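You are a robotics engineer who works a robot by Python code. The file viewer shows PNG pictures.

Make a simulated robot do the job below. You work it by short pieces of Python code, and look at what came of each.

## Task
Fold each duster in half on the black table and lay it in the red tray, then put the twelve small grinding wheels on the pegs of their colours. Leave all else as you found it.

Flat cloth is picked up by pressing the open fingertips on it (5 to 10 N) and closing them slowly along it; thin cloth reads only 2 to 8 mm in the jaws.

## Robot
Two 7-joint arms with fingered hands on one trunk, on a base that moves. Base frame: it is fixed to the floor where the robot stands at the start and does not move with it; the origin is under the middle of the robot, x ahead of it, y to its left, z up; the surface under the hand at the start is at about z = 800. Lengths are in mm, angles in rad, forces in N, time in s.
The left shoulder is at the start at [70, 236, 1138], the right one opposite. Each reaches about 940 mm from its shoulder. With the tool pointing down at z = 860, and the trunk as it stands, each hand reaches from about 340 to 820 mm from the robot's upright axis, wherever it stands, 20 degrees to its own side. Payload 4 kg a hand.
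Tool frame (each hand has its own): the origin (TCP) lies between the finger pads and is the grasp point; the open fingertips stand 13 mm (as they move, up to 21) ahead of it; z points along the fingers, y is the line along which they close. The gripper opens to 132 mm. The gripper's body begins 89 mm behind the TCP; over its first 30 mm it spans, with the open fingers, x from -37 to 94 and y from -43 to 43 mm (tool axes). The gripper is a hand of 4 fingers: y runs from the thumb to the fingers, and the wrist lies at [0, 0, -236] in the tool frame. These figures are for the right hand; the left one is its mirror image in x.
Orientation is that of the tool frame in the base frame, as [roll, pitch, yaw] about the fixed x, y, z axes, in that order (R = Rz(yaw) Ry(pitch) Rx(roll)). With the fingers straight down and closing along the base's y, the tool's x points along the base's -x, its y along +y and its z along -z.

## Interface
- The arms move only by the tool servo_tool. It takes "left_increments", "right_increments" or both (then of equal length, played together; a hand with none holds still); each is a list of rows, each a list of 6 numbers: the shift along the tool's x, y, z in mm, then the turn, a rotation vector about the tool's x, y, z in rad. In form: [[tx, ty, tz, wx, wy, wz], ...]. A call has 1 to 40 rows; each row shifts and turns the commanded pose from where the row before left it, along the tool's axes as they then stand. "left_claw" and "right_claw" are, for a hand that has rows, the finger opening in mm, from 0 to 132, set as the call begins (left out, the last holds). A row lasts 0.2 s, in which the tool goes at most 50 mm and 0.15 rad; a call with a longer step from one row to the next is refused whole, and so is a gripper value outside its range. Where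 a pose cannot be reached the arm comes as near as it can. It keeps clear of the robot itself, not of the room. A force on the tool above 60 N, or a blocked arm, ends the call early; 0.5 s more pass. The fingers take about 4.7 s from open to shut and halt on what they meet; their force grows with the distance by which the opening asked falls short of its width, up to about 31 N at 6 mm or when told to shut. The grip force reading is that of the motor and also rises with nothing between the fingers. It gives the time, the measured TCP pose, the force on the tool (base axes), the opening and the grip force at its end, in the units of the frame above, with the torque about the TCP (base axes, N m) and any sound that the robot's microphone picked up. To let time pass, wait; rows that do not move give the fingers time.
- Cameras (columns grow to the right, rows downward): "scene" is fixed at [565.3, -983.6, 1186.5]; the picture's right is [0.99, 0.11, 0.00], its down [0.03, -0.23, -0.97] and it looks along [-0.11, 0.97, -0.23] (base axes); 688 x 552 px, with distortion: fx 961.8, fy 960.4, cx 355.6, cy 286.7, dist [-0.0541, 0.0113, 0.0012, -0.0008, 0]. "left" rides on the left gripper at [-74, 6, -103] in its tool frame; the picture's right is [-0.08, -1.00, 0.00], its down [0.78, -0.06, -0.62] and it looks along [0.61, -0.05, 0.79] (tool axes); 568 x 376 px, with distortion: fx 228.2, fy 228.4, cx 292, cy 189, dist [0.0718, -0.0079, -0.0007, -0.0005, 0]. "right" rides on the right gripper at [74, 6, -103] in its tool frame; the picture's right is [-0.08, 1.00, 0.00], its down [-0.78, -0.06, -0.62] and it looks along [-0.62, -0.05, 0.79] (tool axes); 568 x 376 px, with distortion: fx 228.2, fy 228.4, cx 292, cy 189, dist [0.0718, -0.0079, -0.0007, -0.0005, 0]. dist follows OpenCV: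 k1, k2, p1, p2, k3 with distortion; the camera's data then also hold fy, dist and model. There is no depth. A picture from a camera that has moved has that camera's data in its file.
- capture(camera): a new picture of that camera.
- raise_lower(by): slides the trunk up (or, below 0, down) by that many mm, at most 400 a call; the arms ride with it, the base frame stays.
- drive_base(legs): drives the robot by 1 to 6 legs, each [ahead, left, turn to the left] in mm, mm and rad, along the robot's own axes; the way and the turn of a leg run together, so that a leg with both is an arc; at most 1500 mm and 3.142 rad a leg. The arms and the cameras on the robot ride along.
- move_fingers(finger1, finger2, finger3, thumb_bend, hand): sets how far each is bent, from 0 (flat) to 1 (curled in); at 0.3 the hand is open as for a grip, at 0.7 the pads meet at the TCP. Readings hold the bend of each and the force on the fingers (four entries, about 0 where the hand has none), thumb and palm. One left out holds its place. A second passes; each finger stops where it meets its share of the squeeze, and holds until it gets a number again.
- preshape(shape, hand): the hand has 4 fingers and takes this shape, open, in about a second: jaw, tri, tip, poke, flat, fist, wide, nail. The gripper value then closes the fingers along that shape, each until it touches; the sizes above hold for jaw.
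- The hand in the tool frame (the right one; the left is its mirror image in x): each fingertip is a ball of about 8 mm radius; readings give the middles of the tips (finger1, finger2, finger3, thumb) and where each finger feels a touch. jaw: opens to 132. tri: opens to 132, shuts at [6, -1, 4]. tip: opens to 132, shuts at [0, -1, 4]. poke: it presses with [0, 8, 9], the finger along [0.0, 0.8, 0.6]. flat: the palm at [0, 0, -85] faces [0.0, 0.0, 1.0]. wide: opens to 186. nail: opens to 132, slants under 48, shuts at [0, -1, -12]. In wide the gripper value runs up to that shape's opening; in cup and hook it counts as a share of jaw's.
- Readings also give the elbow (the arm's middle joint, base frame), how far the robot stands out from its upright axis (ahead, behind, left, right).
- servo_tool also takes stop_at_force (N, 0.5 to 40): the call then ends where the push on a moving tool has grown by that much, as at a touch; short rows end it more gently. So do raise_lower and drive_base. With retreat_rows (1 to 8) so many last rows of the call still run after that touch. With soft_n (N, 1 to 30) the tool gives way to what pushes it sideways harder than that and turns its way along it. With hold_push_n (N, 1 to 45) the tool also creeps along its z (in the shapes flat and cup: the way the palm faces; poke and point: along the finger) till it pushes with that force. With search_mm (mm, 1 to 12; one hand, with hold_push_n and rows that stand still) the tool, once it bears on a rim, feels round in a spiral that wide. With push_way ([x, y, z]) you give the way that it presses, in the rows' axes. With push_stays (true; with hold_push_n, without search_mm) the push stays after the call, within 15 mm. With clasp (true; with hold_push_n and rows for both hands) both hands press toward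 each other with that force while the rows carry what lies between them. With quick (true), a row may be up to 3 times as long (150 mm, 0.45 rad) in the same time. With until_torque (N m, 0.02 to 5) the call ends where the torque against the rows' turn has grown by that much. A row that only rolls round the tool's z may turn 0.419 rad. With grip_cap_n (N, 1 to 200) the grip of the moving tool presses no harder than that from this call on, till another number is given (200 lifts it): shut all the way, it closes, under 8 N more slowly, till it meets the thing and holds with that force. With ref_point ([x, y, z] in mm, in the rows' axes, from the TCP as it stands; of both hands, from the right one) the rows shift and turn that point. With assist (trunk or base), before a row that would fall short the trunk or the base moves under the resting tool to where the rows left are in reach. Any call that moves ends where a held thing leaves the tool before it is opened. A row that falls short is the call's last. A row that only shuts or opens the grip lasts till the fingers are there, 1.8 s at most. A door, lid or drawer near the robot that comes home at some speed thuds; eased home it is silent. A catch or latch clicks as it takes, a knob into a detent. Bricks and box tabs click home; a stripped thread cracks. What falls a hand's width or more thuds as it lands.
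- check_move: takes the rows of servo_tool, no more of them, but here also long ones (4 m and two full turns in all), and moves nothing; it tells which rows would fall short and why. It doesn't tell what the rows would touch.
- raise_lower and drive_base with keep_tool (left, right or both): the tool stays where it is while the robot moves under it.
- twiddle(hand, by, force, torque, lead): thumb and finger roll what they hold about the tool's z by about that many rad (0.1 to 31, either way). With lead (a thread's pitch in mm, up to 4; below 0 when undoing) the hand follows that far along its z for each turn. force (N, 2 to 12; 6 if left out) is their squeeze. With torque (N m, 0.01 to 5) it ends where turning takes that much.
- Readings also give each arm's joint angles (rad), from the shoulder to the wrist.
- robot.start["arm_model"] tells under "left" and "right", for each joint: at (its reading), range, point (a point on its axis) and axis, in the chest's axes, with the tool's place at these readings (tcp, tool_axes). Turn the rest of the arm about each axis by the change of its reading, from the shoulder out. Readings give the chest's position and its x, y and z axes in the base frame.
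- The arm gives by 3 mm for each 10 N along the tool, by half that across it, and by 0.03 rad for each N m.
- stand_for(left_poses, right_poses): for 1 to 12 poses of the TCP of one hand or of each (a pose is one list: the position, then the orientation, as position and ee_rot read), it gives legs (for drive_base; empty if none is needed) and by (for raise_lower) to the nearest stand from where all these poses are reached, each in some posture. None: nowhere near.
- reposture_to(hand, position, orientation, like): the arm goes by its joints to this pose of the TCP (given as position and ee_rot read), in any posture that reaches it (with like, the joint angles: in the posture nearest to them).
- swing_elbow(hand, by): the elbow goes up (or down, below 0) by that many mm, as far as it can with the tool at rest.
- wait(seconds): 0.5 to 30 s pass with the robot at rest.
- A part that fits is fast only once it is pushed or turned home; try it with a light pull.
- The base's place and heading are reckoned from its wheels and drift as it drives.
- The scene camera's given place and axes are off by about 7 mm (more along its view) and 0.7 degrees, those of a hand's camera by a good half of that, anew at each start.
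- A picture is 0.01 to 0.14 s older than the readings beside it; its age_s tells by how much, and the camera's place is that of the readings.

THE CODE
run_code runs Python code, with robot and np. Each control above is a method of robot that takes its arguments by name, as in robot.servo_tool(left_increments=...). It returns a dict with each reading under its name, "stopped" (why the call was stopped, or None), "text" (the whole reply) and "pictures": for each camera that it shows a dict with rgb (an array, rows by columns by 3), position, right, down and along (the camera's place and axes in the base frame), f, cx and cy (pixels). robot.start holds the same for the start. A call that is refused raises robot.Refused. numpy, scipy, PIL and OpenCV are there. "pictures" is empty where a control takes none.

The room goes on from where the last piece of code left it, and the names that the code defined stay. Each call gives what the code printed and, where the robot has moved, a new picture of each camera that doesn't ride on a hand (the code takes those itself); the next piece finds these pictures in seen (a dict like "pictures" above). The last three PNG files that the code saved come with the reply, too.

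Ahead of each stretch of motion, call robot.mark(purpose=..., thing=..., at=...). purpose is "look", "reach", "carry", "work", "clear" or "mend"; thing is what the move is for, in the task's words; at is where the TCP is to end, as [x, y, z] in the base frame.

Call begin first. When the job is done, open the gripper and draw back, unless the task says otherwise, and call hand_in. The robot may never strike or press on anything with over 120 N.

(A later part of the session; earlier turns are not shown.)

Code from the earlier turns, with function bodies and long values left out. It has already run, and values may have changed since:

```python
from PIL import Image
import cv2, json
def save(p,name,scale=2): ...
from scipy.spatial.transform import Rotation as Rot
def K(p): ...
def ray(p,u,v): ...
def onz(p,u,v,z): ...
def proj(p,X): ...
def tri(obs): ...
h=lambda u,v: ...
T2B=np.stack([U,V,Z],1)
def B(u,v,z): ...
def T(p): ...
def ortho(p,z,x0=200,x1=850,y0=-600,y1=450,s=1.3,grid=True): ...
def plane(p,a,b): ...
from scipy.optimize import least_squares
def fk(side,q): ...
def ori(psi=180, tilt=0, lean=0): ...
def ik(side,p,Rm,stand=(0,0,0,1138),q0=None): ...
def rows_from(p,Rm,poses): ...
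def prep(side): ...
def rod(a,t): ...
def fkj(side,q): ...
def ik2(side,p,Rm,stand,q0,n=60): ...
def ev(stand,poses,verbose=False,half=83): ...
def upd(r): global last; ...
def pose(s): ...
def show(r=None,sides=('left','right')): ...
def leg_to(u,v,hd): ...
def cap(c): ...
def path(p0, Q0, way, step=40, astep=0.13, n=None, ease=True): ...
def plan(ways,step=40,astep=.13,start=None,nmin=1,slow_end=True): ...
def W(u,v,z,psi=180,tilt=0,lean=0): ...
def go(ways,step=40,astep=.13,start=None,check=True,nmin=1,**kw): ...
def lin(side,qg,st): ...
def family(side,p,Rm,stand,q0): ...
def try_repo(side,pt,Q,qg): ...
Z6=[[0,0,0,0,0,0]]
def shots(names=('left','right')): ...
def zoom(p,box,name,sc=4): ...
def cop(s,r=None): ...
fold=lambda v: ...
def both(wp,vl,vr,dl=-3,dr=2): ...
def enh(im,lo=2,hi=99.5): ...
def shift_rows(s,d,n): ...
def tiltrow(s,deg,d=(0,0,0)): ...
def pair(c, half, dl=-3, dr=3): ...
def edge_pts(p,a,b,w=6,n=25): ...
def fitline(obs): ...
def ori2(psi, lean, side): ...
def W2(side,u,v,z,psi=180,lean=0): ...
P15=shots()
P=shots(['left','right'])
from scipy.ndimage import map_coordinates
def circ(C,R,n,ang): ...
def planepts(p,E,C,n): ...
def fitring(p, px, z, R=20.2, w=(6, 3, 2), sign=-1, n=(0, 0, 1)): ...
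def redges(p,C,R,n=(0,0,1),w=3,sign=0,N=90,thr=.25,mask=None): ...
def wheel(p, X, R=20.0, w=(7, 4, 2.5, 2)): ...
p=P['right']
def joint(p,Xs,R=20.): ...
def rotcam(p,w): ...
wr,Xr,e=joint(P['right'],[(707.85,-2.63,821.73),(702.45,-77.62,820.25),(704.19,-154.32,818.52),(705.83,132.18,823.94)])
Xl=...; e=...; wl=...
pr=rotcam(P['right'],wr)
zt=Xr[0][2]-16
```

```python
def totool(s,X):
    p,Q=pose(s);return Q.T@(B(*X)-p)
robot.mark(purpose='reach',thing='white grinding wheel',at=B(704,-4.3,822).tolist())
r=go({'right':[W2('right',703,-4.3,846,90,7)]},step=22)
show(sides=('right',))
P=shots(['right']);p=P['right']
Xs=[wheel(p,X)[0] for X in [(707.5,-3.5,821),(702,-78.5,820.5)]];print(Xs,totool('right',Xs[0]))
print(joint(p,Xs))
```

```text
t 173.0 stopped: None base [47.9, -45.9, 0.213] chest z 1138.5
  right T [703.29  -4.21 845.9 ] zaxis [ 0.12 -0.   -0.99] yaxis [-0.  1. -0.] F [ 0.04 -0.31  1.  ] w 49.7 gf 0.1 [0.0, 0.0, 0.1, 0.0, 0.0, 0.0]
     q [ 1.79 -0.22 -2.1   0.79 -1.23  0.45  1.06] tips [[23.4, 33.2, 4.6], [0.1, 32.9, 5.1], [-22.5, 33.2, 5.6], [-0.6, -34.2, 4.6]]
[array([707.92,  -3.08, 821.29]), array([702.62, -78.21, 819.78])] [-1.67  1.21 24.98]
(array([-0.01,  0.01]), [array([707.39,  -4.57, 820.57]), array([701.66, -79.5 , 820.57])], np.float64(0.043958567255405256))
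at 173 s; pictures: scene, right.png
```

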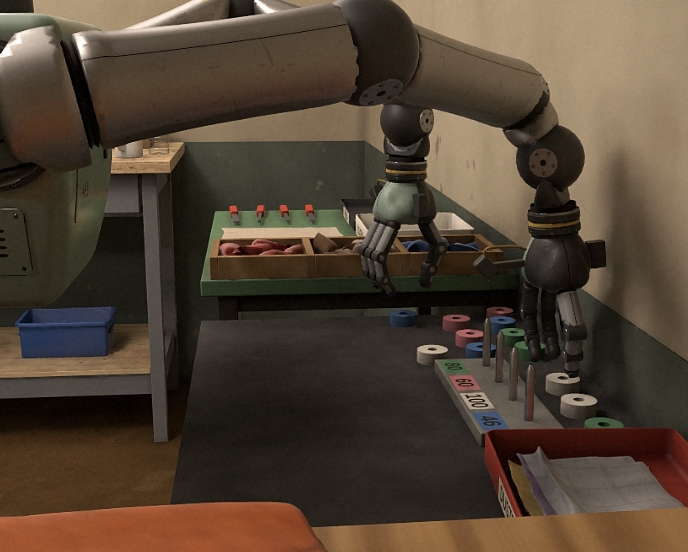

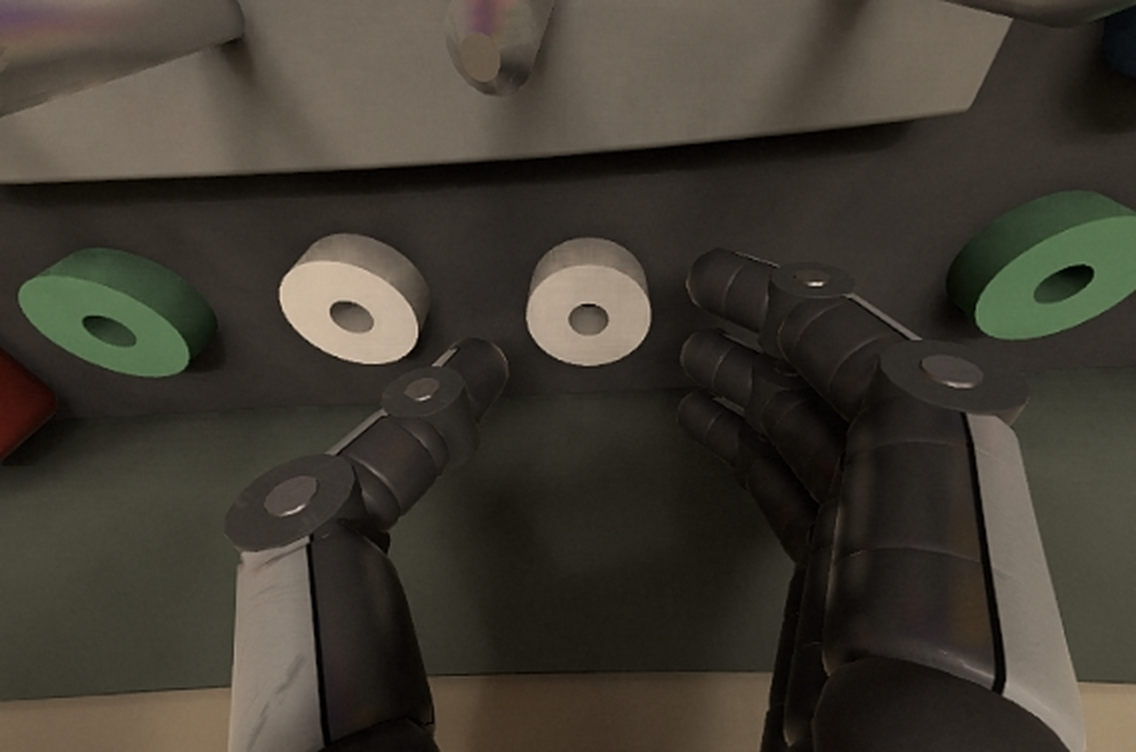

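```python
def grip(s,claw=10,cap_n=9):
    r=upd(robot.servo_tool(**{s+'_increments':Z6,s+'_claw':claw},grip_cap_n=cap_n))
    return r
r=go({'right':[W2('right',704.3,-4.2,822,90,7)]},step=8,stop_at_force=3)
show(sides=('right',))
if not r['stopped']:
    r=grip('right');show(sides=('right',));print(r['text'])
P=shots(['right'])
```

```text
t 174.4 stopped: None base [47.9, -45.9, 0.213] chest z 1138.5
  right T [704.58  -4.39 821.3 ] zaxis [ 0.13  0.   -0.99] yaxis [-0.  1.  0.] F [ 0.39 -0.08  0.6 ] w 49.7 gf 0.0 [0.0, 0.0, 0.0, 0.0, 0.0, 0.0]
     q [ 1.75 -0.21 -2.1   0.8  -1.2   0.41  1.08] tips [[23.4, 33.2, 4.6], [0.1, 32.9, 5.1], [-22.5, 33.2, 5.6], [-0.6, -34.2, 4.6]]
t 175.9 stopped: None base [47.9, -45.9, 0.213] chest z 1138.5
  right T [704.7   -4.31 822.2 ] zaxis [ 0.13  0.   -0.99] yaxis [-0.  1.  0.] F [ 0.42 -0.91  0.9 ] w 30.6 gf 8.8 [0.2, 5.7, 0.1, 0.0, 6.6, 0.0]
     q [ 1.75 -0.21 -2.1   0.8  -1.2   0.41  1.08] tips [[22.7, 18.3, 4.3], [0.0, 28.4, 6.7], [-22.5, 18.3, 4.4], [0.4, -23.4, 3.7]]
time_s: 175.9
left_position: [482.5, 405.0, 866.6]
left_ee_rot: [3.141, -0.005, -1.045]
left_force: [-0.2, -0.1, 0.2]
left_mean force: [-0.03, -0.05, -0.01]
left_torque: [0.02, -0.02, 0.01]
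left_grip_width: 48.4
left_finger_force: 0.0
left_shape: jaw
left_bend: [0.55, 0.55, 0.55, 0.56]
left_finger forces: [0.0, 0.0, 0.0, 0.1, 0.0, 0.1]
left_fingertips: [[-23.3, 32.6, 4.4], [0.0, 33.2, 5.0], [23.1, 33.0, 5.6], [0.0, -34.1, 3.8]]
left_joint angles: [2.187, 0.888, -2.32, 1.815, -1.236, 0.3, -0.422]
left_elbow: [215.1, 491.9, 1257.9]
right_position: [690.2, 142.3, 822.2]
right_ee_rot: [3.138, 0.127, -2.931]
right_force: [0.6, -0.8, 0.9]
right_mean force: [0.48, -0.45, 0.95]
right_torque: [0.04, 0.1, 0.01]
right_grip_width: 30.6
right_finger_force: 8.8
right_shape: jaw
right_bend: [0.64, 0.58, 0.65, 0.61]
right_finger forces: [0.2, 5.7, 0.1, 0.0, 6.6, 0.0]
right_fingertips: [[22.7, 18.3, 4.3], [0.0, 28.4, 6.7], [-22.5, 18.3, 4.4], [0.4, -23.4, 3.7]]
right_touch: [-, [-1.2, 22.9, 5.8], -, [1.3, -17.7, 3.7]]
right_joint angles: [1.752, -0.211, -2.098, 0.799, -1.196, 0.405, 1.077]
right_elbow: [470.1, -95.1, 1182.8]
right joints allow a turn about the tool's z of: [2.269, -4.538]
trunk travel left (down, up): [-619.0, 321.0]
robot x, y, heading: [47.9, -45.9, 0.213]
stands out: [700.0, 290.0, 580.0, 300.0]
chest position: [53.3, -42.8, 1138.5]
chest axes: [[0.9776, 0.2107, -0.004], [-0.2107, 0.9776, -0.0017], [0.0035, 0.0025, 1.0]]
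at 176 s; pictures: scene, right.png
```

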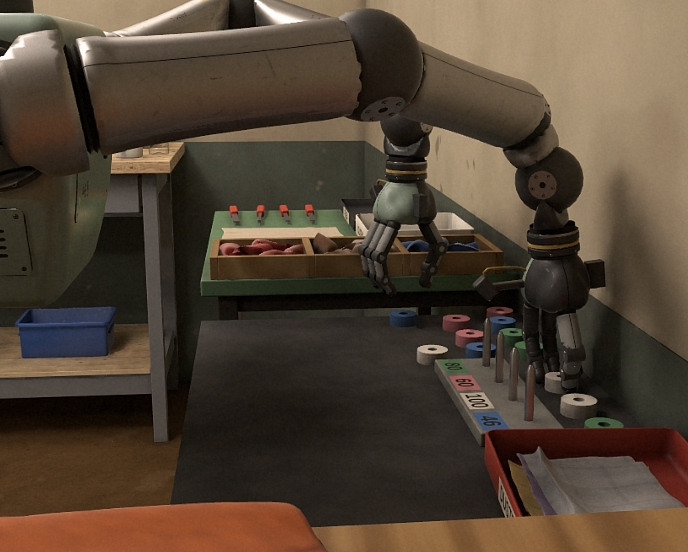

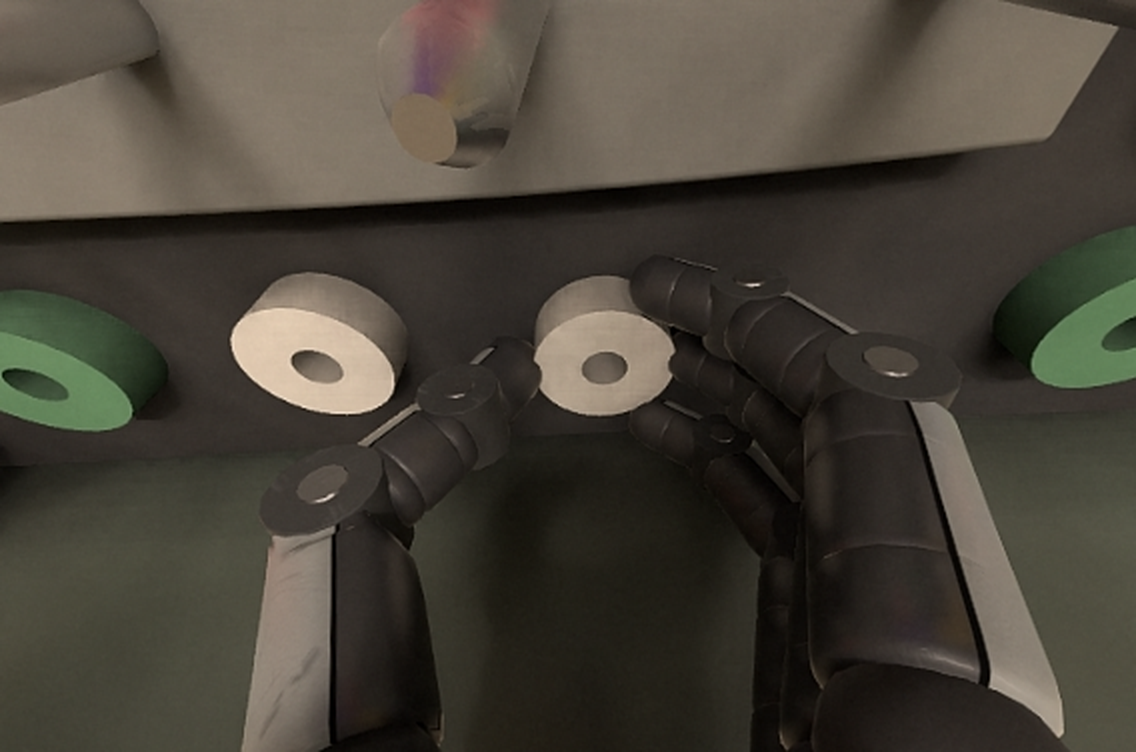

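```python
CAMW={'right':np.radians([.69,.33,0]),'left':np.radians([-.04,-.36,0])}
def capc(s):
    p=cap(s);save(p,s+'.png');Q=pose(s)[1];Rm=Rot.from_rotvec(Q@CAMW[s]).as_matrix();q=dict(p)
    for k in('right','down','along'): q[k]=Rm@np.array(p[k])
    return q
def inhand(s,p,guess=None,free=True,n0=None):
    # wheel top-face centre and normal in base frame, from outer rim and hole
    pp,Q=pose(s);o=np.array(p['position'],float)
    C=pp+Q@np.array(guess if guess is not None else [0,1.5,1.]);n=np.array([0,0,1.]) if n0 is None else n0
    for ww in (7,4,2.5,2):
        Es=[redges(p,C,20,n,ww,-1,thr=.3),redges(p,C,6.35,n,min(ww,5),1,N=40)]
        Ds=[np.array([ray(p,*e)[1] for e in E]) for E in Es]
        def res(a):
            nn=np.r_[a[3:5],1.];nn/=np.linalg.norm(nn);out=[]
            for D,R in zip(Ds,(20,6.35)):
                Y=o+D*(((a[:3]-o)@nn)/(D@nn))[:,None];out.append(np.linalg.norm(Y-a[:3],axis=1)-R)
            return np.r_[np.concatenate(out),a[3:5]*(100 if (ww>3 or not free) else 1)]
        f=least_squares(res,np.r_[C,n[:2]/n[2]],loss='cauchy',f_scale=.15 if ww<3 else .5);C=f.x[:3];n=np.r_[f.x[3:5],1.];n/=np.linalg.norm(n)
    print('wheel T',T(C),'tool',Q.T@(C-pp),'tilt deg (u,v)',np.degrees(T(n)[:2]*1.0) if False else np.degrees((T2B.T@n)[:2]),'res',np.median(np.abs(f.fun)).round(2))
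    return C,n,Q.T@(C-pp)
p=capc('right');C,n,wt=inhand('right',p,[0,2.5,1])
def over(s,X,psi,lean,wt):
    Q=ori2(psi,lean,s);return (B(*X)-Q@wt,Q)
PEGR={'white':np.array([628,-72.3,881.])}
tgt=over('right',PEGR['white']+[0,0,26],150,7,wt);print(T(tgt[0]))
robot.mark(purpose='carry',thing='white grinding wheel',at=(tgt[0]-[0,0,71]).tolist())
r=go({'right':[W2('right',703.5,-4.3,850,90,7),W2('right',690,-14,893,100,7),W2('right',660,-45,909,126,7),tgt]},step=30)
show(sides=('right',))
p=capc('right');C,n,wt2=inhand('right',p,wt)
```

```text
wheel T [707.24  -0.1  821.73] tool [-2.46  4.21  0.81] tilt deg (u,v) [-0.15  2.3 ] res 0.05
[630.37 -76.6  907.5 ]
t 179.1 stopped: None base [47.9, -45.9, 0.213] chest z 1138.8
  right T [630.01 -76.76 907.2 ] zaxis [ 0.06  0.1  -0.99] yaxis [-0.86  0.5  -0.  ] F [-0.34 -0.13  0.3 ] w 29.9 gf 9.0 [0.4, 6.3, 0.1, 0.0, 6.7, 0.0]
     q [ 2.05  0.19 -2.08  1.49 -1.07  0.47  0.29] tips [[22.7, 18.3, 4.3], [0.0, 28.4, 6.7], [-22.5, 18.3, 4.4], [0.4, -23.4, 3.7]]
wheel T [628.27 -72.46 906.28] tool [-2.72  3.67  1.25] tilt deg (u,v) [-2.43  1.65] res 0.05
at 179 s; pictures: scene, right.png
```

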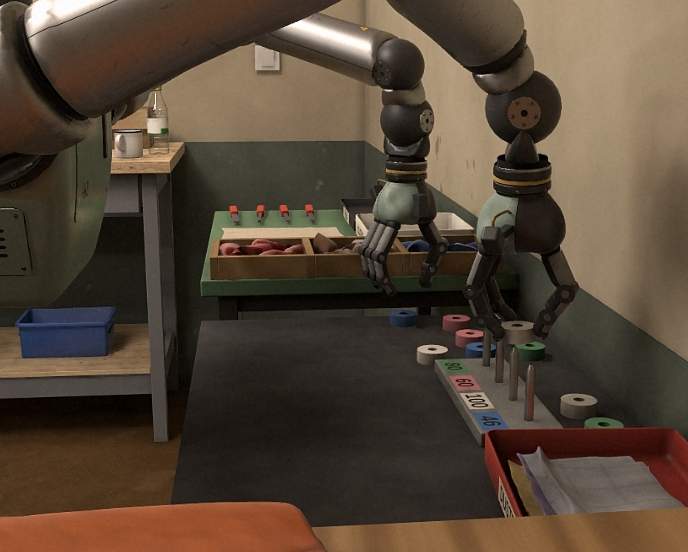

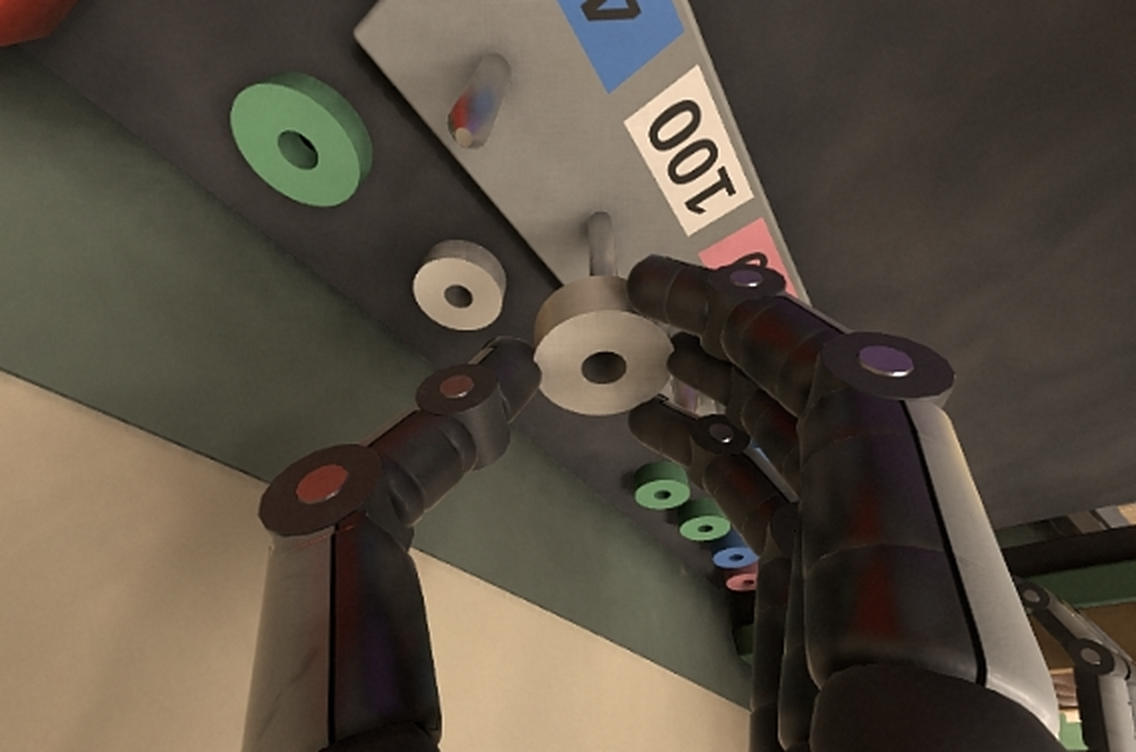

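```python
Xs=[wheel(p,X)[0] for X in [T(onz(p,*h(298,149),819)),T(onz(p,*h(458,295),819))]];print(Xs)
w2,Xs2,e=joint(p,Xs);print(np.degrees(w2),Xs2,e)
def overlay(p,pegs,box,name='z.png',sc=5,H=62,R=4.75,extra=()):
    im=np.array(Image.fromarray(p['rgb']).crop(box).resize(((box[2]-box[0])*sc,(box[3]-box[1])*sc),Image.LANCZOS))
    f=lambda q:np.round(((q-np.array(box[:2])+.5)*sc-.5)*8).astype(np.int32)
    ang=np.linspace(0,2*np.pi,40)
    for X in pegs:
        for dz,r in((0,R),(H-7,R),(H,2)):
            cv2.polylines(im,[f(proj(p,circ(B(X[0],X[1],X[2]+dz),r,(0,0,1),ang)))],True,(0,255,0),1,cv2.LINE_AA,3)
    for C,r in extra: cv2.polylines(im,[f(proj(p,circ(B(*C),r,(0,0,1),ang)))],True,(255,0,0),1,cv2.LINE_AA,3)
    Image.fromarray(im).save(name)
overlay(p,[(628,-72.3,819),(628,-134.5,819)],(200,10,350,170),sc=6)
print('bases',[T(onz(p,*h(*e),z)).round(1) for e in [(599,223),(494,68)] for z in(816,819)])
print('blue top',[T(onz(p,*h(465,137),z)).round(1) for z in(876,879,882)])
```

```text
[array([ 702.33, -156.21,  821.43]), array([701.21, -80.4 , 820.84])]
[0.38 0.4 ] [array([ 701.29, -155.03,  820.2 ]), array([700.11, -79.09, 820.2 ])] 0.04194721978816318
bases [array([628.6, -71. , 816. ]), array([627.8, -72.3, 819. ]), array([ 628.2, -135.2,  816. ]), array([ 627.5, -135.4,  819. ])]
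blue top [array([ 628.7, -133.3,  876. ]), array([ 627.6, -133.6,  879. ]), array([ 626.5, -134. ,  882. ])]
at 179 s; pictures: z.png
```

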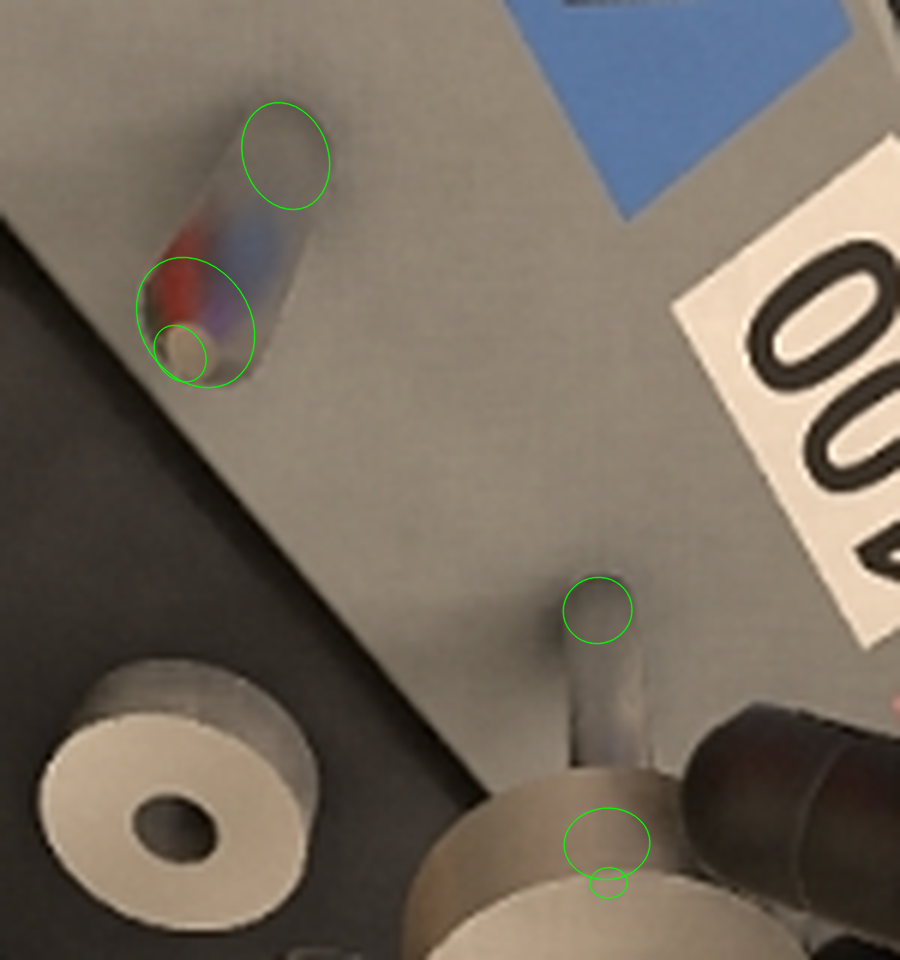

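```python
def thread(s,C,peg,zbot,psi,lean,force=2.5):
    # C: measured wheel top centre (base frame); peg: (u,v,ztop); zbot: where the wheel's underside is to end
    pp,Q=pose(s);off=pp-C;Qn=ori2(psi,lean,s)
    a=B(peg[0],peg[1],peg[2]+16+2)+off;b=B(peg[0],peg[1],zbot+16)+off
    ways=[(a,Qn),(b,Qn)] if a[2]<pp[2]-2 else [(b,Qn)]
    return go({s:ways},step=6,stop_at_force=force)
r=thread('right',C,(627.5,-71.9,881),819.8,150,7)
show(sides=('right',))
p=capc('right');C,n,wt2=inhand('right',p,wt2)
```

```text
t 182.5 stopped: None base [47.9, -45.9, 0.213] chest z 1138.6
  right T [629.56 -76.46 837.4 ] zaxis [ 0.06  0.1  -0.99] yaxis [-0.86  0.5  -0.  ] F [0.02 0.1  0.7 ] w 27.7 gf 9.2 [0.3, 7.0, 0.1, 0.0, 7.4, 0.1]
     q [ 1.94  0.18 -2.13  1.49 -0.99  0.36  0.3 ] tips [[22.6, 17.5, 4.3], [0.2, 27.1, 5.4], [-23.3, 16.7, 4.4], [0.7, -25.0, 4.2]]
wheel T [628.67 -72.07 835.9 ] tool [-3.15  2.98  1.89] tilt deg (u,v) [-0.98  0.44] res 0.07
at 183 s; pictures: scene, right.png
```

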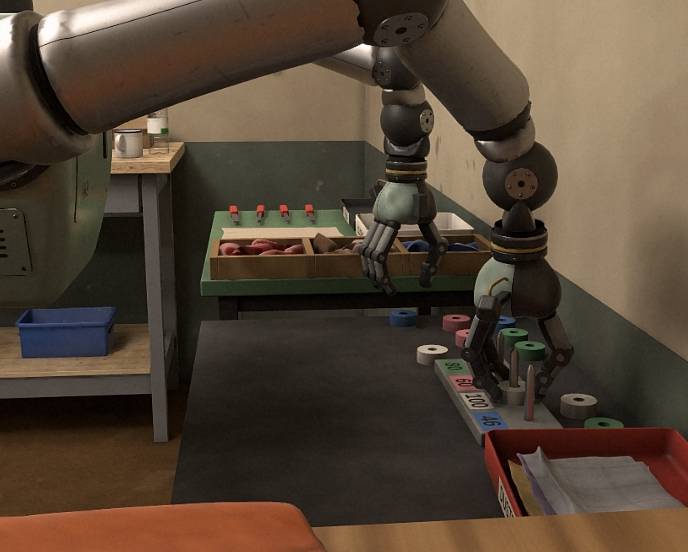

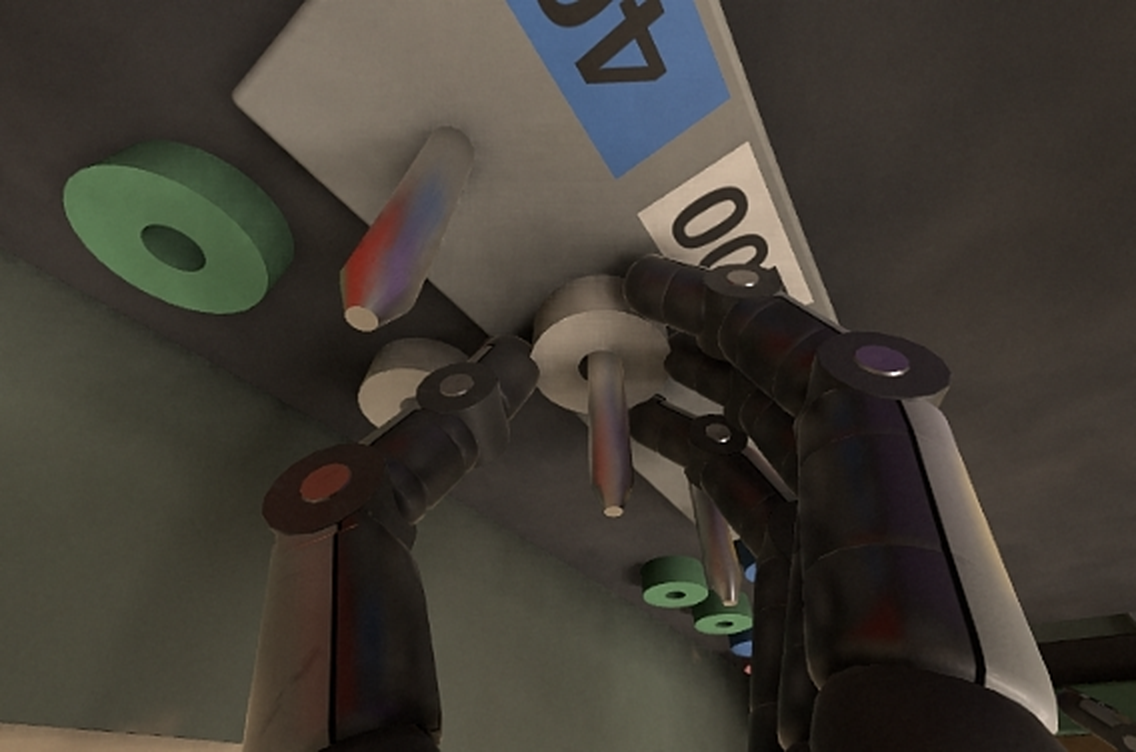

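```python
q=dict(p);q['position']=np.array(p['position'])+B(630.01-629.56,-76.76+76.46,907.2-837.4)
for a,b in [((624,122),(639,214)),((610,92),(618,179)),((698,65),(749,143)),((465,137),(362,318))]:
    X,e=tri([(q,*h(*a)),(p,*h(*b))]);print(T(X),e)
print('white top',[T(onz(p,*h(613,511),z)) for z in (876,878,880,882)])
```

```text
[599.93 -98.37 821.56] [0.2, 0.2]
[ 599.2  -109.21  824.12] [0.0, 0.0]
[572.53 -98.82 822.8 ] [0.0, 0.0]
[ 626.61 -133.68  881.73] [0.1, 0.1]
white top [array([631.5 , -64.04, 876.  ]), array([629.66, -67.12, 878.  ]), array([627.82, -70.2 , 880.  ]), array([625.97, -73.28, 882.  ])]
at 183 s; pictures: none, as the robot has not moved
```

```python
def release(s,claw=50):
    return upd(robot.servo_tool(**{s+'_increments':Z6,s+'_claw':claw}))
def up(s,z):
    pp,Q=pose(s);return (np.r_[pp[:2],z],Q)
robot.mark(purpose='clear',thing='white grinding wheel',at=up('right',900)[0].tolist())
release('right');show(sides=('right',))
robot.mark(purpose='reach',thing='white grinding wheel',at=B(700,-81,822).tolist())
r=go({'right':[up('right',872),up('right',899),W2('right',662,-79,908,122,6.5),W2('right',695,-81,890,94,6),W2('right',699.5,-81,846,90,6)]},step=32)
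show(sides=('right',))
p=capc('right')
Xs=[wheel(p,X)[0] for X in [(701.5,-79.5,820.5),(702.5,-155.7,820.5)]];print(Xs,totool('right',Xs[0]))
```

```text
t 184.2 stopped: None base [47.9, -45.9, 0.213] chest z 1138.6
  right T [629.56 -76.46 837.4 ] zaxis [ 0.06  0.1  -0.99] yaxis [-0.86  0.5  -0.  ] F [0.12 0.08 0.8 ] w 50.6 gf 0.1 [0.0, 0.0, 0.1, 0.0, 0.2, 0.0]
     q [ 1.94  0.18 -2.13  1.49 -0.99  0.36  0.3 ] tips [[23.0, 33.4, 5.2], [0.0, 33.8, 4.6], [-22.7, 32.1, 4.1], [-0.6, -34.8, 3.0]]
t 186.9 stopped: None base [48.0, -45.9, 0.213] chest z 1138.1
  right T [698.96 -80.38 845.6 ] zaxis [ 0.11  0.   -0.99] yaxis [-0.  1.  0.] F [ 0.22 -0.87  0.2 ] w 50.6 gf 0.0 [0.0, 0.0, 0.0, 0.1, 0.0, 0.0]
     q [ 1.84  0.03 -2.07  1.09 -1.19  0.37  1.09] tips [[23.0, 33.4, 5.2], [-0.8, 33.1, 5.3], [-22.7, 32.1, 4.1], [-0.6, -34.8, 3.0]]
[array([702.78, -80.06, 820.63]), array([ 704.19, -156.19,  820.35])] [-1.11  0.22 25.24]
at 187 s; pictures: scene, right.png
```

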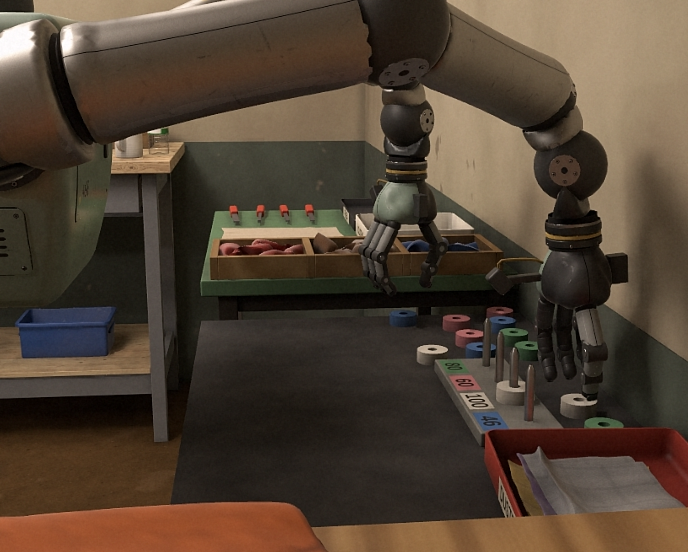

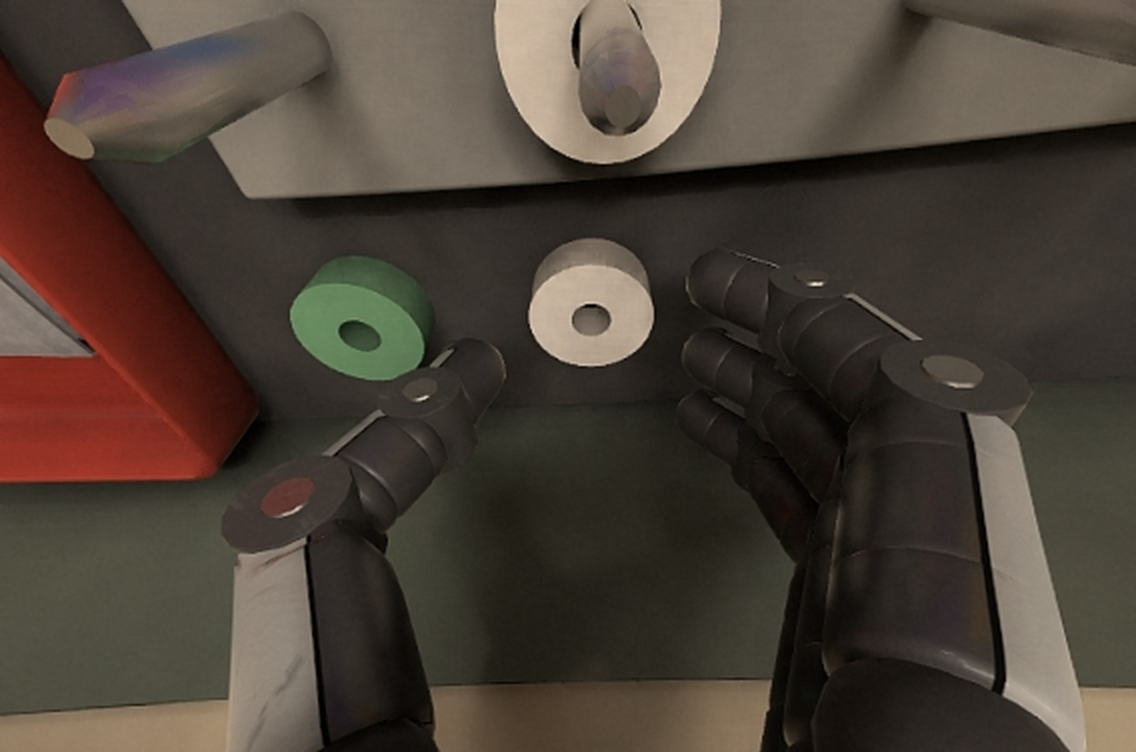

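```python
PG3=p
def take(s,X,psi,lean,dx=0,dy=2.2,dz=None,cap_n=10,force=3):
    # X: wheel top centre (table frame); wheel is to lie at (dx,dy) along the level hand axes
    Q0=ori(psi);dz=(-1.5+23*np.sin(np.radians(lean))) if dz is None else dz
    t=B(*X)-Q0@np.array([dx,dy,0])+[0,0,dz]
    r=go({s:[(t,ori2(psi,lean,s))]},step=8,stop_at_force=force)
    if r['stopped']: show(sides=(s,));raise RuntimeError('touched')
    r=grip(s,10,cap_n);print('grip',T(pose(s)[0]),r[s+'_grip_width'],r[s+'_finger forces'],T(r[s+'_force']))
    f=r[s+'_finger forces']
    if f[4]<2 or sum(f[:3])<2: raise RuntimeError('no grip')
take('right',Xs[0],90,6,dx=-1.5)
p=capc('right');C,n,wt=inhand('right',p,[-1.5,3.5,1])
PEGR={'white':np.array([627.3,-71.9,881.])}
tgt=over('right',PEGR['white']+[0,0,25],150,6,wt);print(T(tgt[0]))
robot.mark(purpose='carry',thing='white grinding wheel',at=(tgt[0]-[0,0,53]).tolist())
r=go({'right':[up('right',850),W2('right',692,-81,892,100,6),W2('right',662,-79,909,126,6),tgt]},step=30)
show(sides=('right',))
p=capc('right');C,n,wt2=inhand('right',p,wt)
overlay(p,[(627.3,-71.9,821),(627.3,-134.3,821)],(200,10,350,170),sc=6,H=60)
```

```text
grip [701.35 -82.11 821.8 ] 31.2 [1.0, 6.0, 0.1, 0.0, 7.3, 0.0] [ 0.21 -0.45  1.2 ]
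wheel T [702.26 -78.5  821.29] tool [-0.87  3.61  0.59] tilt deg (u,v) [0.1  1.94] res 0.04
[629.96 -74.5  906.5 ]
t 192.3 stopped: None base [47.9, -45.9, 0.213] chest z 1138.4
  right T [630.6  -74.95 906.6 ] zaxis [ 0.05  0.1  -0.99] yaxis [-0.86  0.5   0.01] F [ 0.2  -0.04 -0.2 ] w 30.8 gf 10.3 [0.8, 6.3, 0.0, 0.1, 7.5, 0.0]
     q [ 2.06  0.17 -2.1   1.47 -1.06  0.5   0.29] tips [[23.1, 19.3, 4.2], [0.0, 27.6, 7.0], [-22.6, 16.3, 4.4], [-0.1, -23.0, 2.3]]
wheel T [628.22 -72.63 905.95] tool [-0.73  3.22  0.76] tilt deg (u,v) [-1.18  1.12] res 0.05
at 192 s; pictures: scene, right.png, z.png
```

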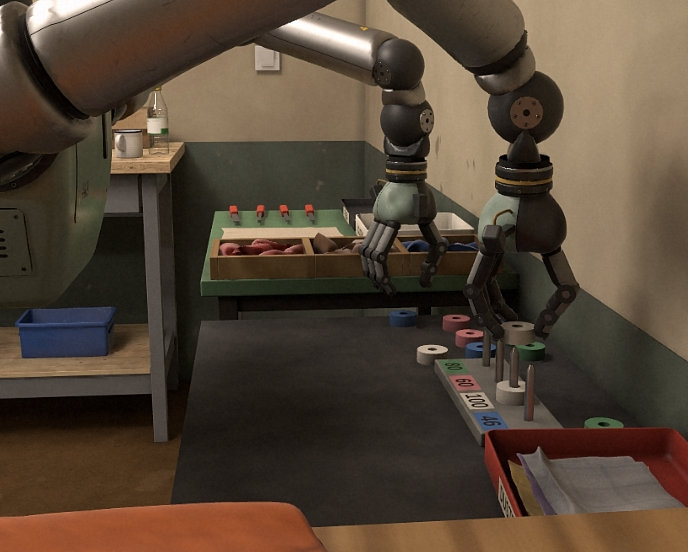

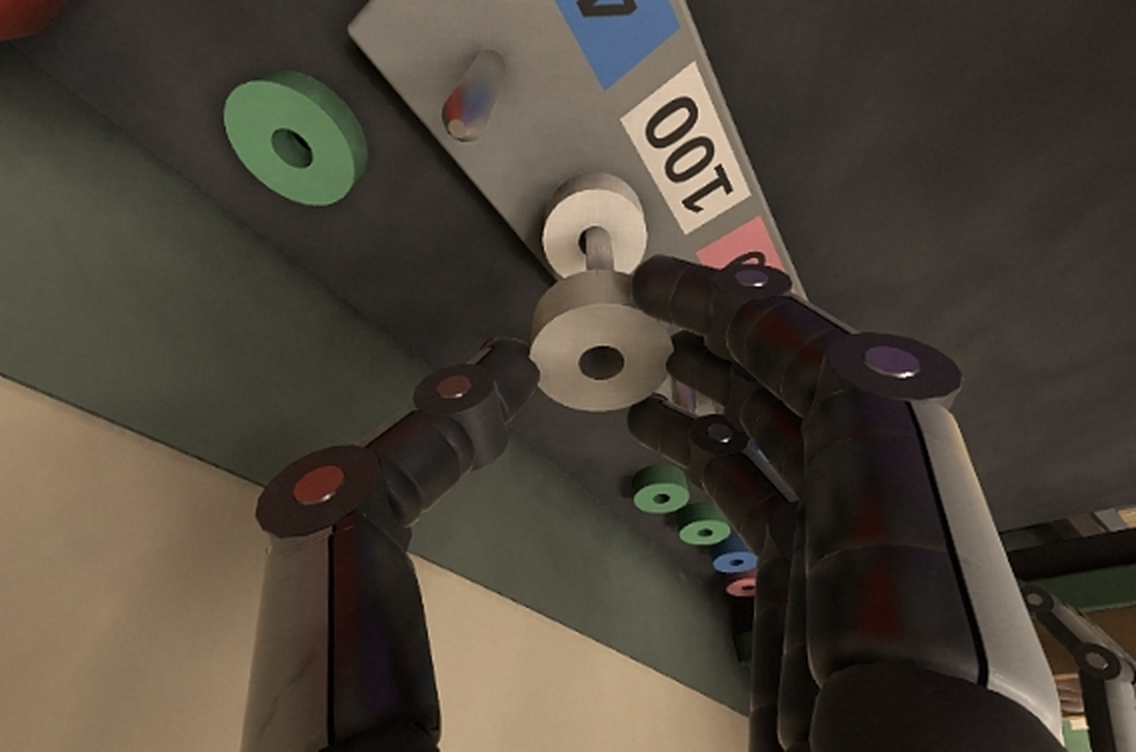

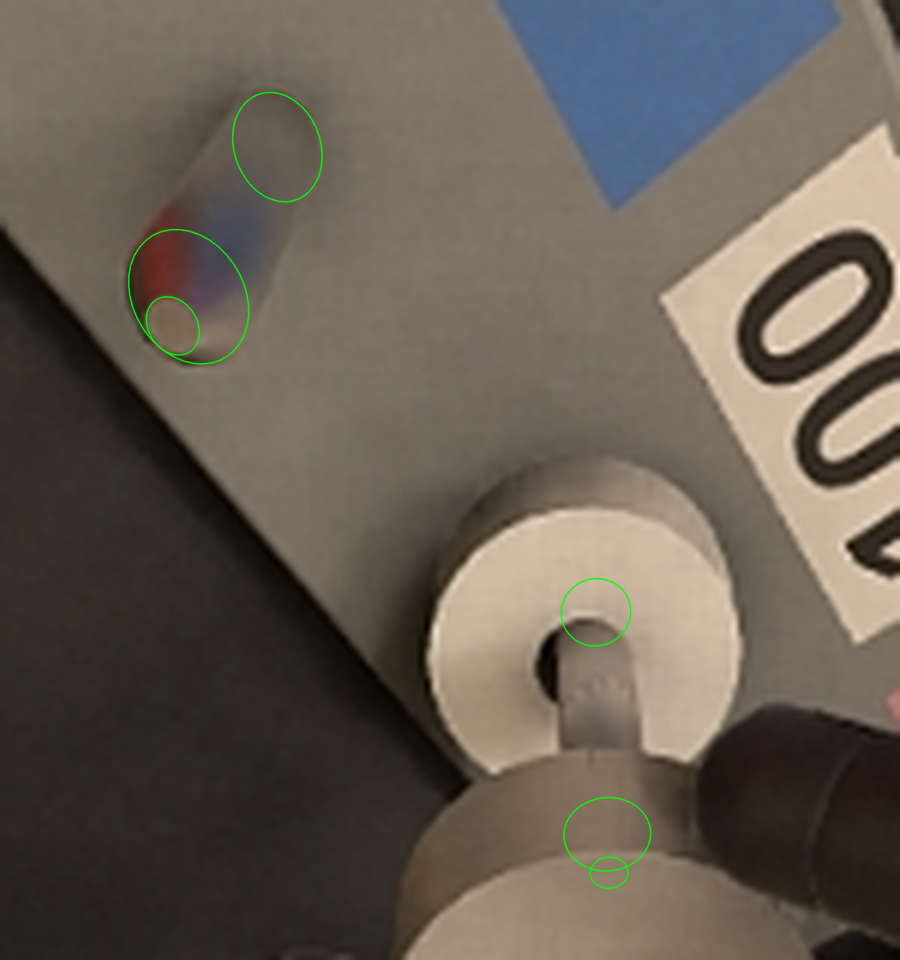

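```python
lo=wheel(p,(628.7,-72.3,836),w=(3,2,2));print(lo)
r=thread('right',C,(627.2,-71.8,881),lo[0][2]+.3,150,6)
show(sides=('right',))
p=capc('right');C,n,wt2=inhand('right',p,wt2)
g=PG3
for z in (832,836,840,844):
    print(z,'rim outer',[T(onz(g,*h(*e),z))[:2].round(1).tolist() for e in [(0,160),(100,305),(214,470)]],'rim back',[T(onz(g,*h(*e),z))[:2].round(1).tolist() for e in [(0,484),(200,481)]])
print('foot',[T(onz(g,*h(*e),804.5))[:2].round(1).tolist() for e in [(0,50),(130,235),(257,408)]])
print('wall',[T(onz(g,*h(*e),804.5))[:2].round(1).tolist() for e in [(300,420),(560,404)]])
zoom(g,(0,0,200,260),'z.png',4)
```

```text
(array([628.71, -72.99, 836.41]), 0.07, 68)
t 195.0 stopped: None base [47.9, -45.9, 0.213] chest z 1138.4
  right T [630.1  -73.92 853.6 ] zaxis [ 0.05  0.09 -0.99] yaxis [-0.86  0.5  -0.  ] F [ 0.56 -0.73  1.5 ] w 27.5 gf 9.8 [1.3, 6.9, 0.0, 0.1, 8.5, 0.1]
     q [ 1.97  0.16 -2.12  1.47 -1.02  0.4   0.3 ] tips [[23.2, 17.8, 5.6], [0.7, 27.4, 5.5], [-22.6, 16.3, 4.4], [-0.2, -24.3, 4.3]]
wheel T [628.21 -71.79 851.9 ] tool [-0.71  2.71  1.78] tilt deg (u,v) [-0.36 -0.02] res 0.06
832 rim outer [[645.0, -201.4], [680.9, -210.9], [756.1, -229.2]] rim back [[756.9, -308.2], [762.6, -238.7]]
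836 rim outer [[643.9, -196.7], [678.4, -205.9], [750.8, -223.5]] rim back [[751.6, -299.5], [757.1, -232.7]]
840 rim outer [[642.7, -192.0], [676.0, -200.9], [745.6, -217.8]] rim back [[746.3, -290.9], [751.6, -226.6]]
844 rim outer [[641.6, -187.4], [673.5, -195.9], [740.3, -212.1]] rim back [[741.0, -282.3], [746.1, -220.6]]
foot [[630.3, -210.9], [674.3, -217.3], [751.3, -224.7]]
wall [[760.2, -211.3], [758.8, -96.9]]
at 195 s; pictures: scene, right.png, z.png
```

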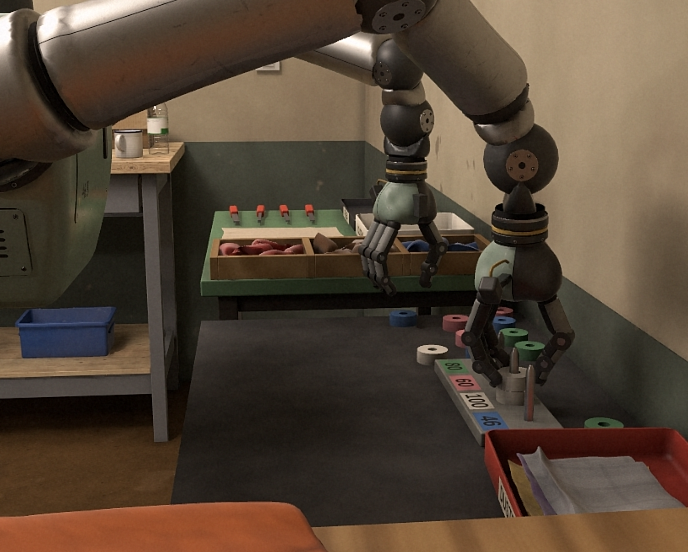

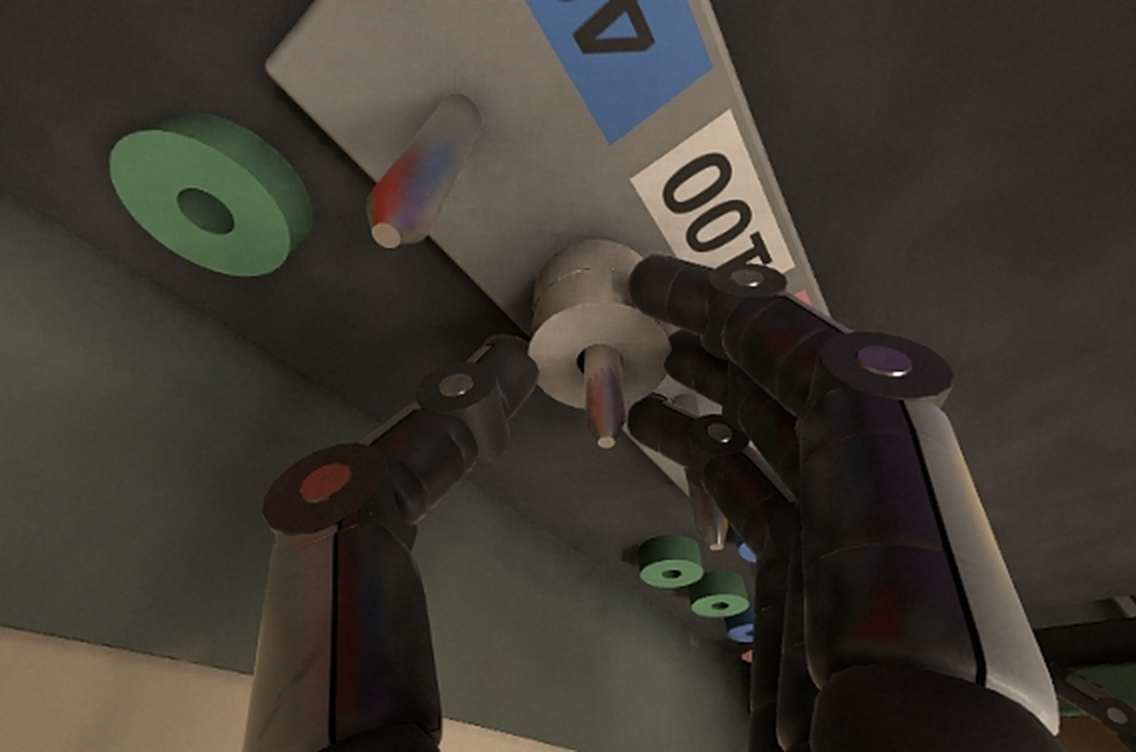

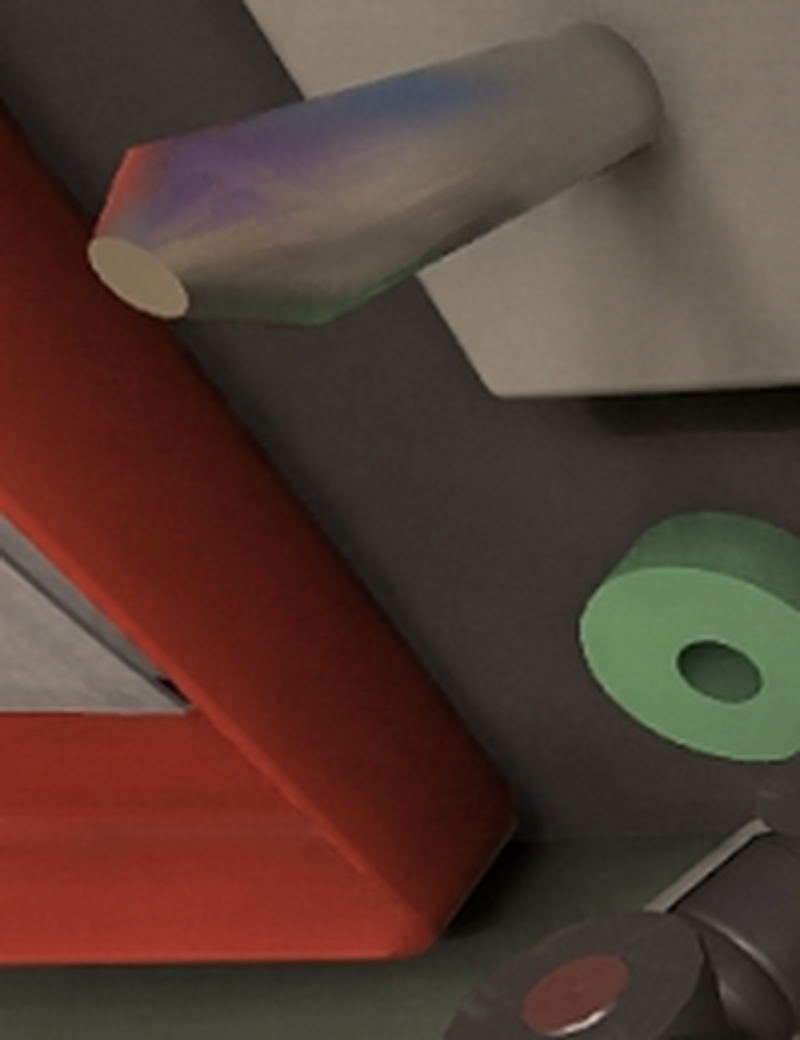

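```python
g0=rotcam(P15['right'],wr)
for a,b in [((137,381),(215,472)),((178,337),(257,408))]:
    X,e=tri([(g0,*h(*a)),(g,*h(*b))]);print(T(X),e)
for z in (836,840,844,848):
    print(z,'rim outer',[T(onz(g,*h(*e),z))[:2].round(1).tolist() for e in [(0,250),(100,356),(165,422),(214,470)]],'| P15',[T(onz(g0,*h(*e),z))[:2].round(1).tolist() for e in [(0,222),(60,295),(133,378)]])
zoom(g0,(0,40,130,210),'z.png',6)
```

```text
[ 746.35 -217.69  840.2 ] [0.2, 0.2]
[ 744.3  -217.11  811.31] [0.1, 0.1]
836 rim outer [[662.7, -215.2], [695.0, -219.4], [723.6, -222.0], [750.8, -223.5]] | P15 [[675.5, -210.6], [704.1, -216.7], [748.0, -223.5]]
840 rim outer [[660.9, -209.8], [691.9, -213.9], [719.4, -216.3], [745.6, -217.8]] | P15 [[673.9, -205.4], [701.8, -211.3], [744.5, -218.0]]
844 rim outer [[659.0, -204.4], [688.8, -208.3], [715.2, -210.7], [740.3, -212.1]] | P15 [[672.3, -200.2], [699.5, -206.0], [741.1, -212.5]]
848 rim outer [[657.1, -199.0], [685.7, -202.8], [710.9, -205.1], [735.0, -206.4]] | P15 [[670.7, -195.0], [697.2, -200.6], [737.7, -206.9]]
at 195 s; pictures: z.png
```

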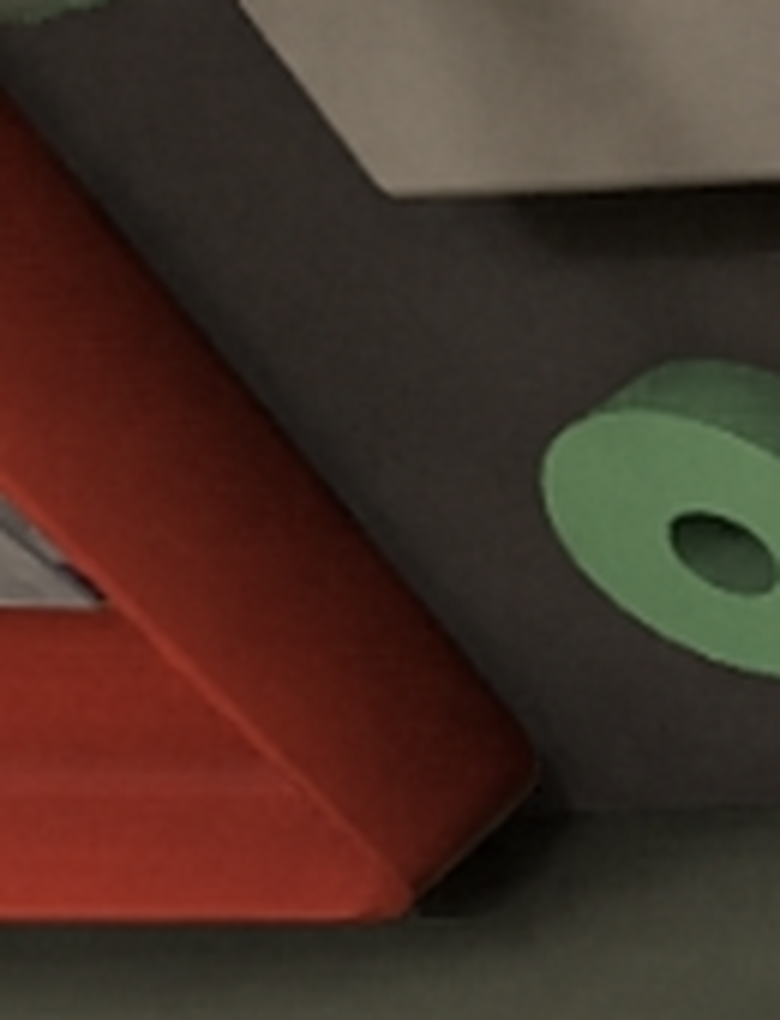

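```python
robot.mark(purpose='clear',thing='white grinding wheel',at=up('right',900)[0].tolist())
release('right',47.5)
robot.mark(purpose='reach',thing='green grinding wheel',at=B(702.5,-155,822).tolist())
r=go({'right':[up('right',878),up('right',899),W2('right',664,-112,908,122,6),W2('right',696,-149,892,94,6),W2('right',701,-154.5,850,90,6)]},step=32)
show(sides=('right',))
p=capc('right')
X=wheel(p,(704.2,-156.2,820.4));print(X,totool('right',X[0]))
print('wall',[T(onz(p,*e,X[0][2]-16))[:2].round(1).tolist() for e in edge_pts(p,(520,398),(660,392),w=7,n=6)])
```

```text
t 199.1 stopped: None base [48.0, -45.9, 0.213] chest z 1139.3
  right T [ 701.32 -154.9   849.8 ] zaxis [ 0.11  0.   -0.99] yaxis [-0.  1.  0.] F [ 0.13 -0.34  0.4 ] w 48.0 gf 0.1 [0.0, 0.0, 0.0, 0.0, 0.0, 0.0]
     q [ 1.87  0.2  -2.09  1.22 -1.18  0.34  1.03] tips [[22.6, 31.2, 5.6], [0.6, 31.9, 4.9], [-23.1, 31.5, 4.7], [0.9, -34.8, 2.7]]
(array([ 705.2 , -156.29,  820.64]), 0.05, 90) [-0.74 -1.5  29.4 ]
wall [[766.0, -184.9], [766.8, -174.4], [762.4, -163.5], [768.4, -153.2], [761.1, -142.8], [766.1, -132.3]]
at 199 s; pictures: scene, right.png
```

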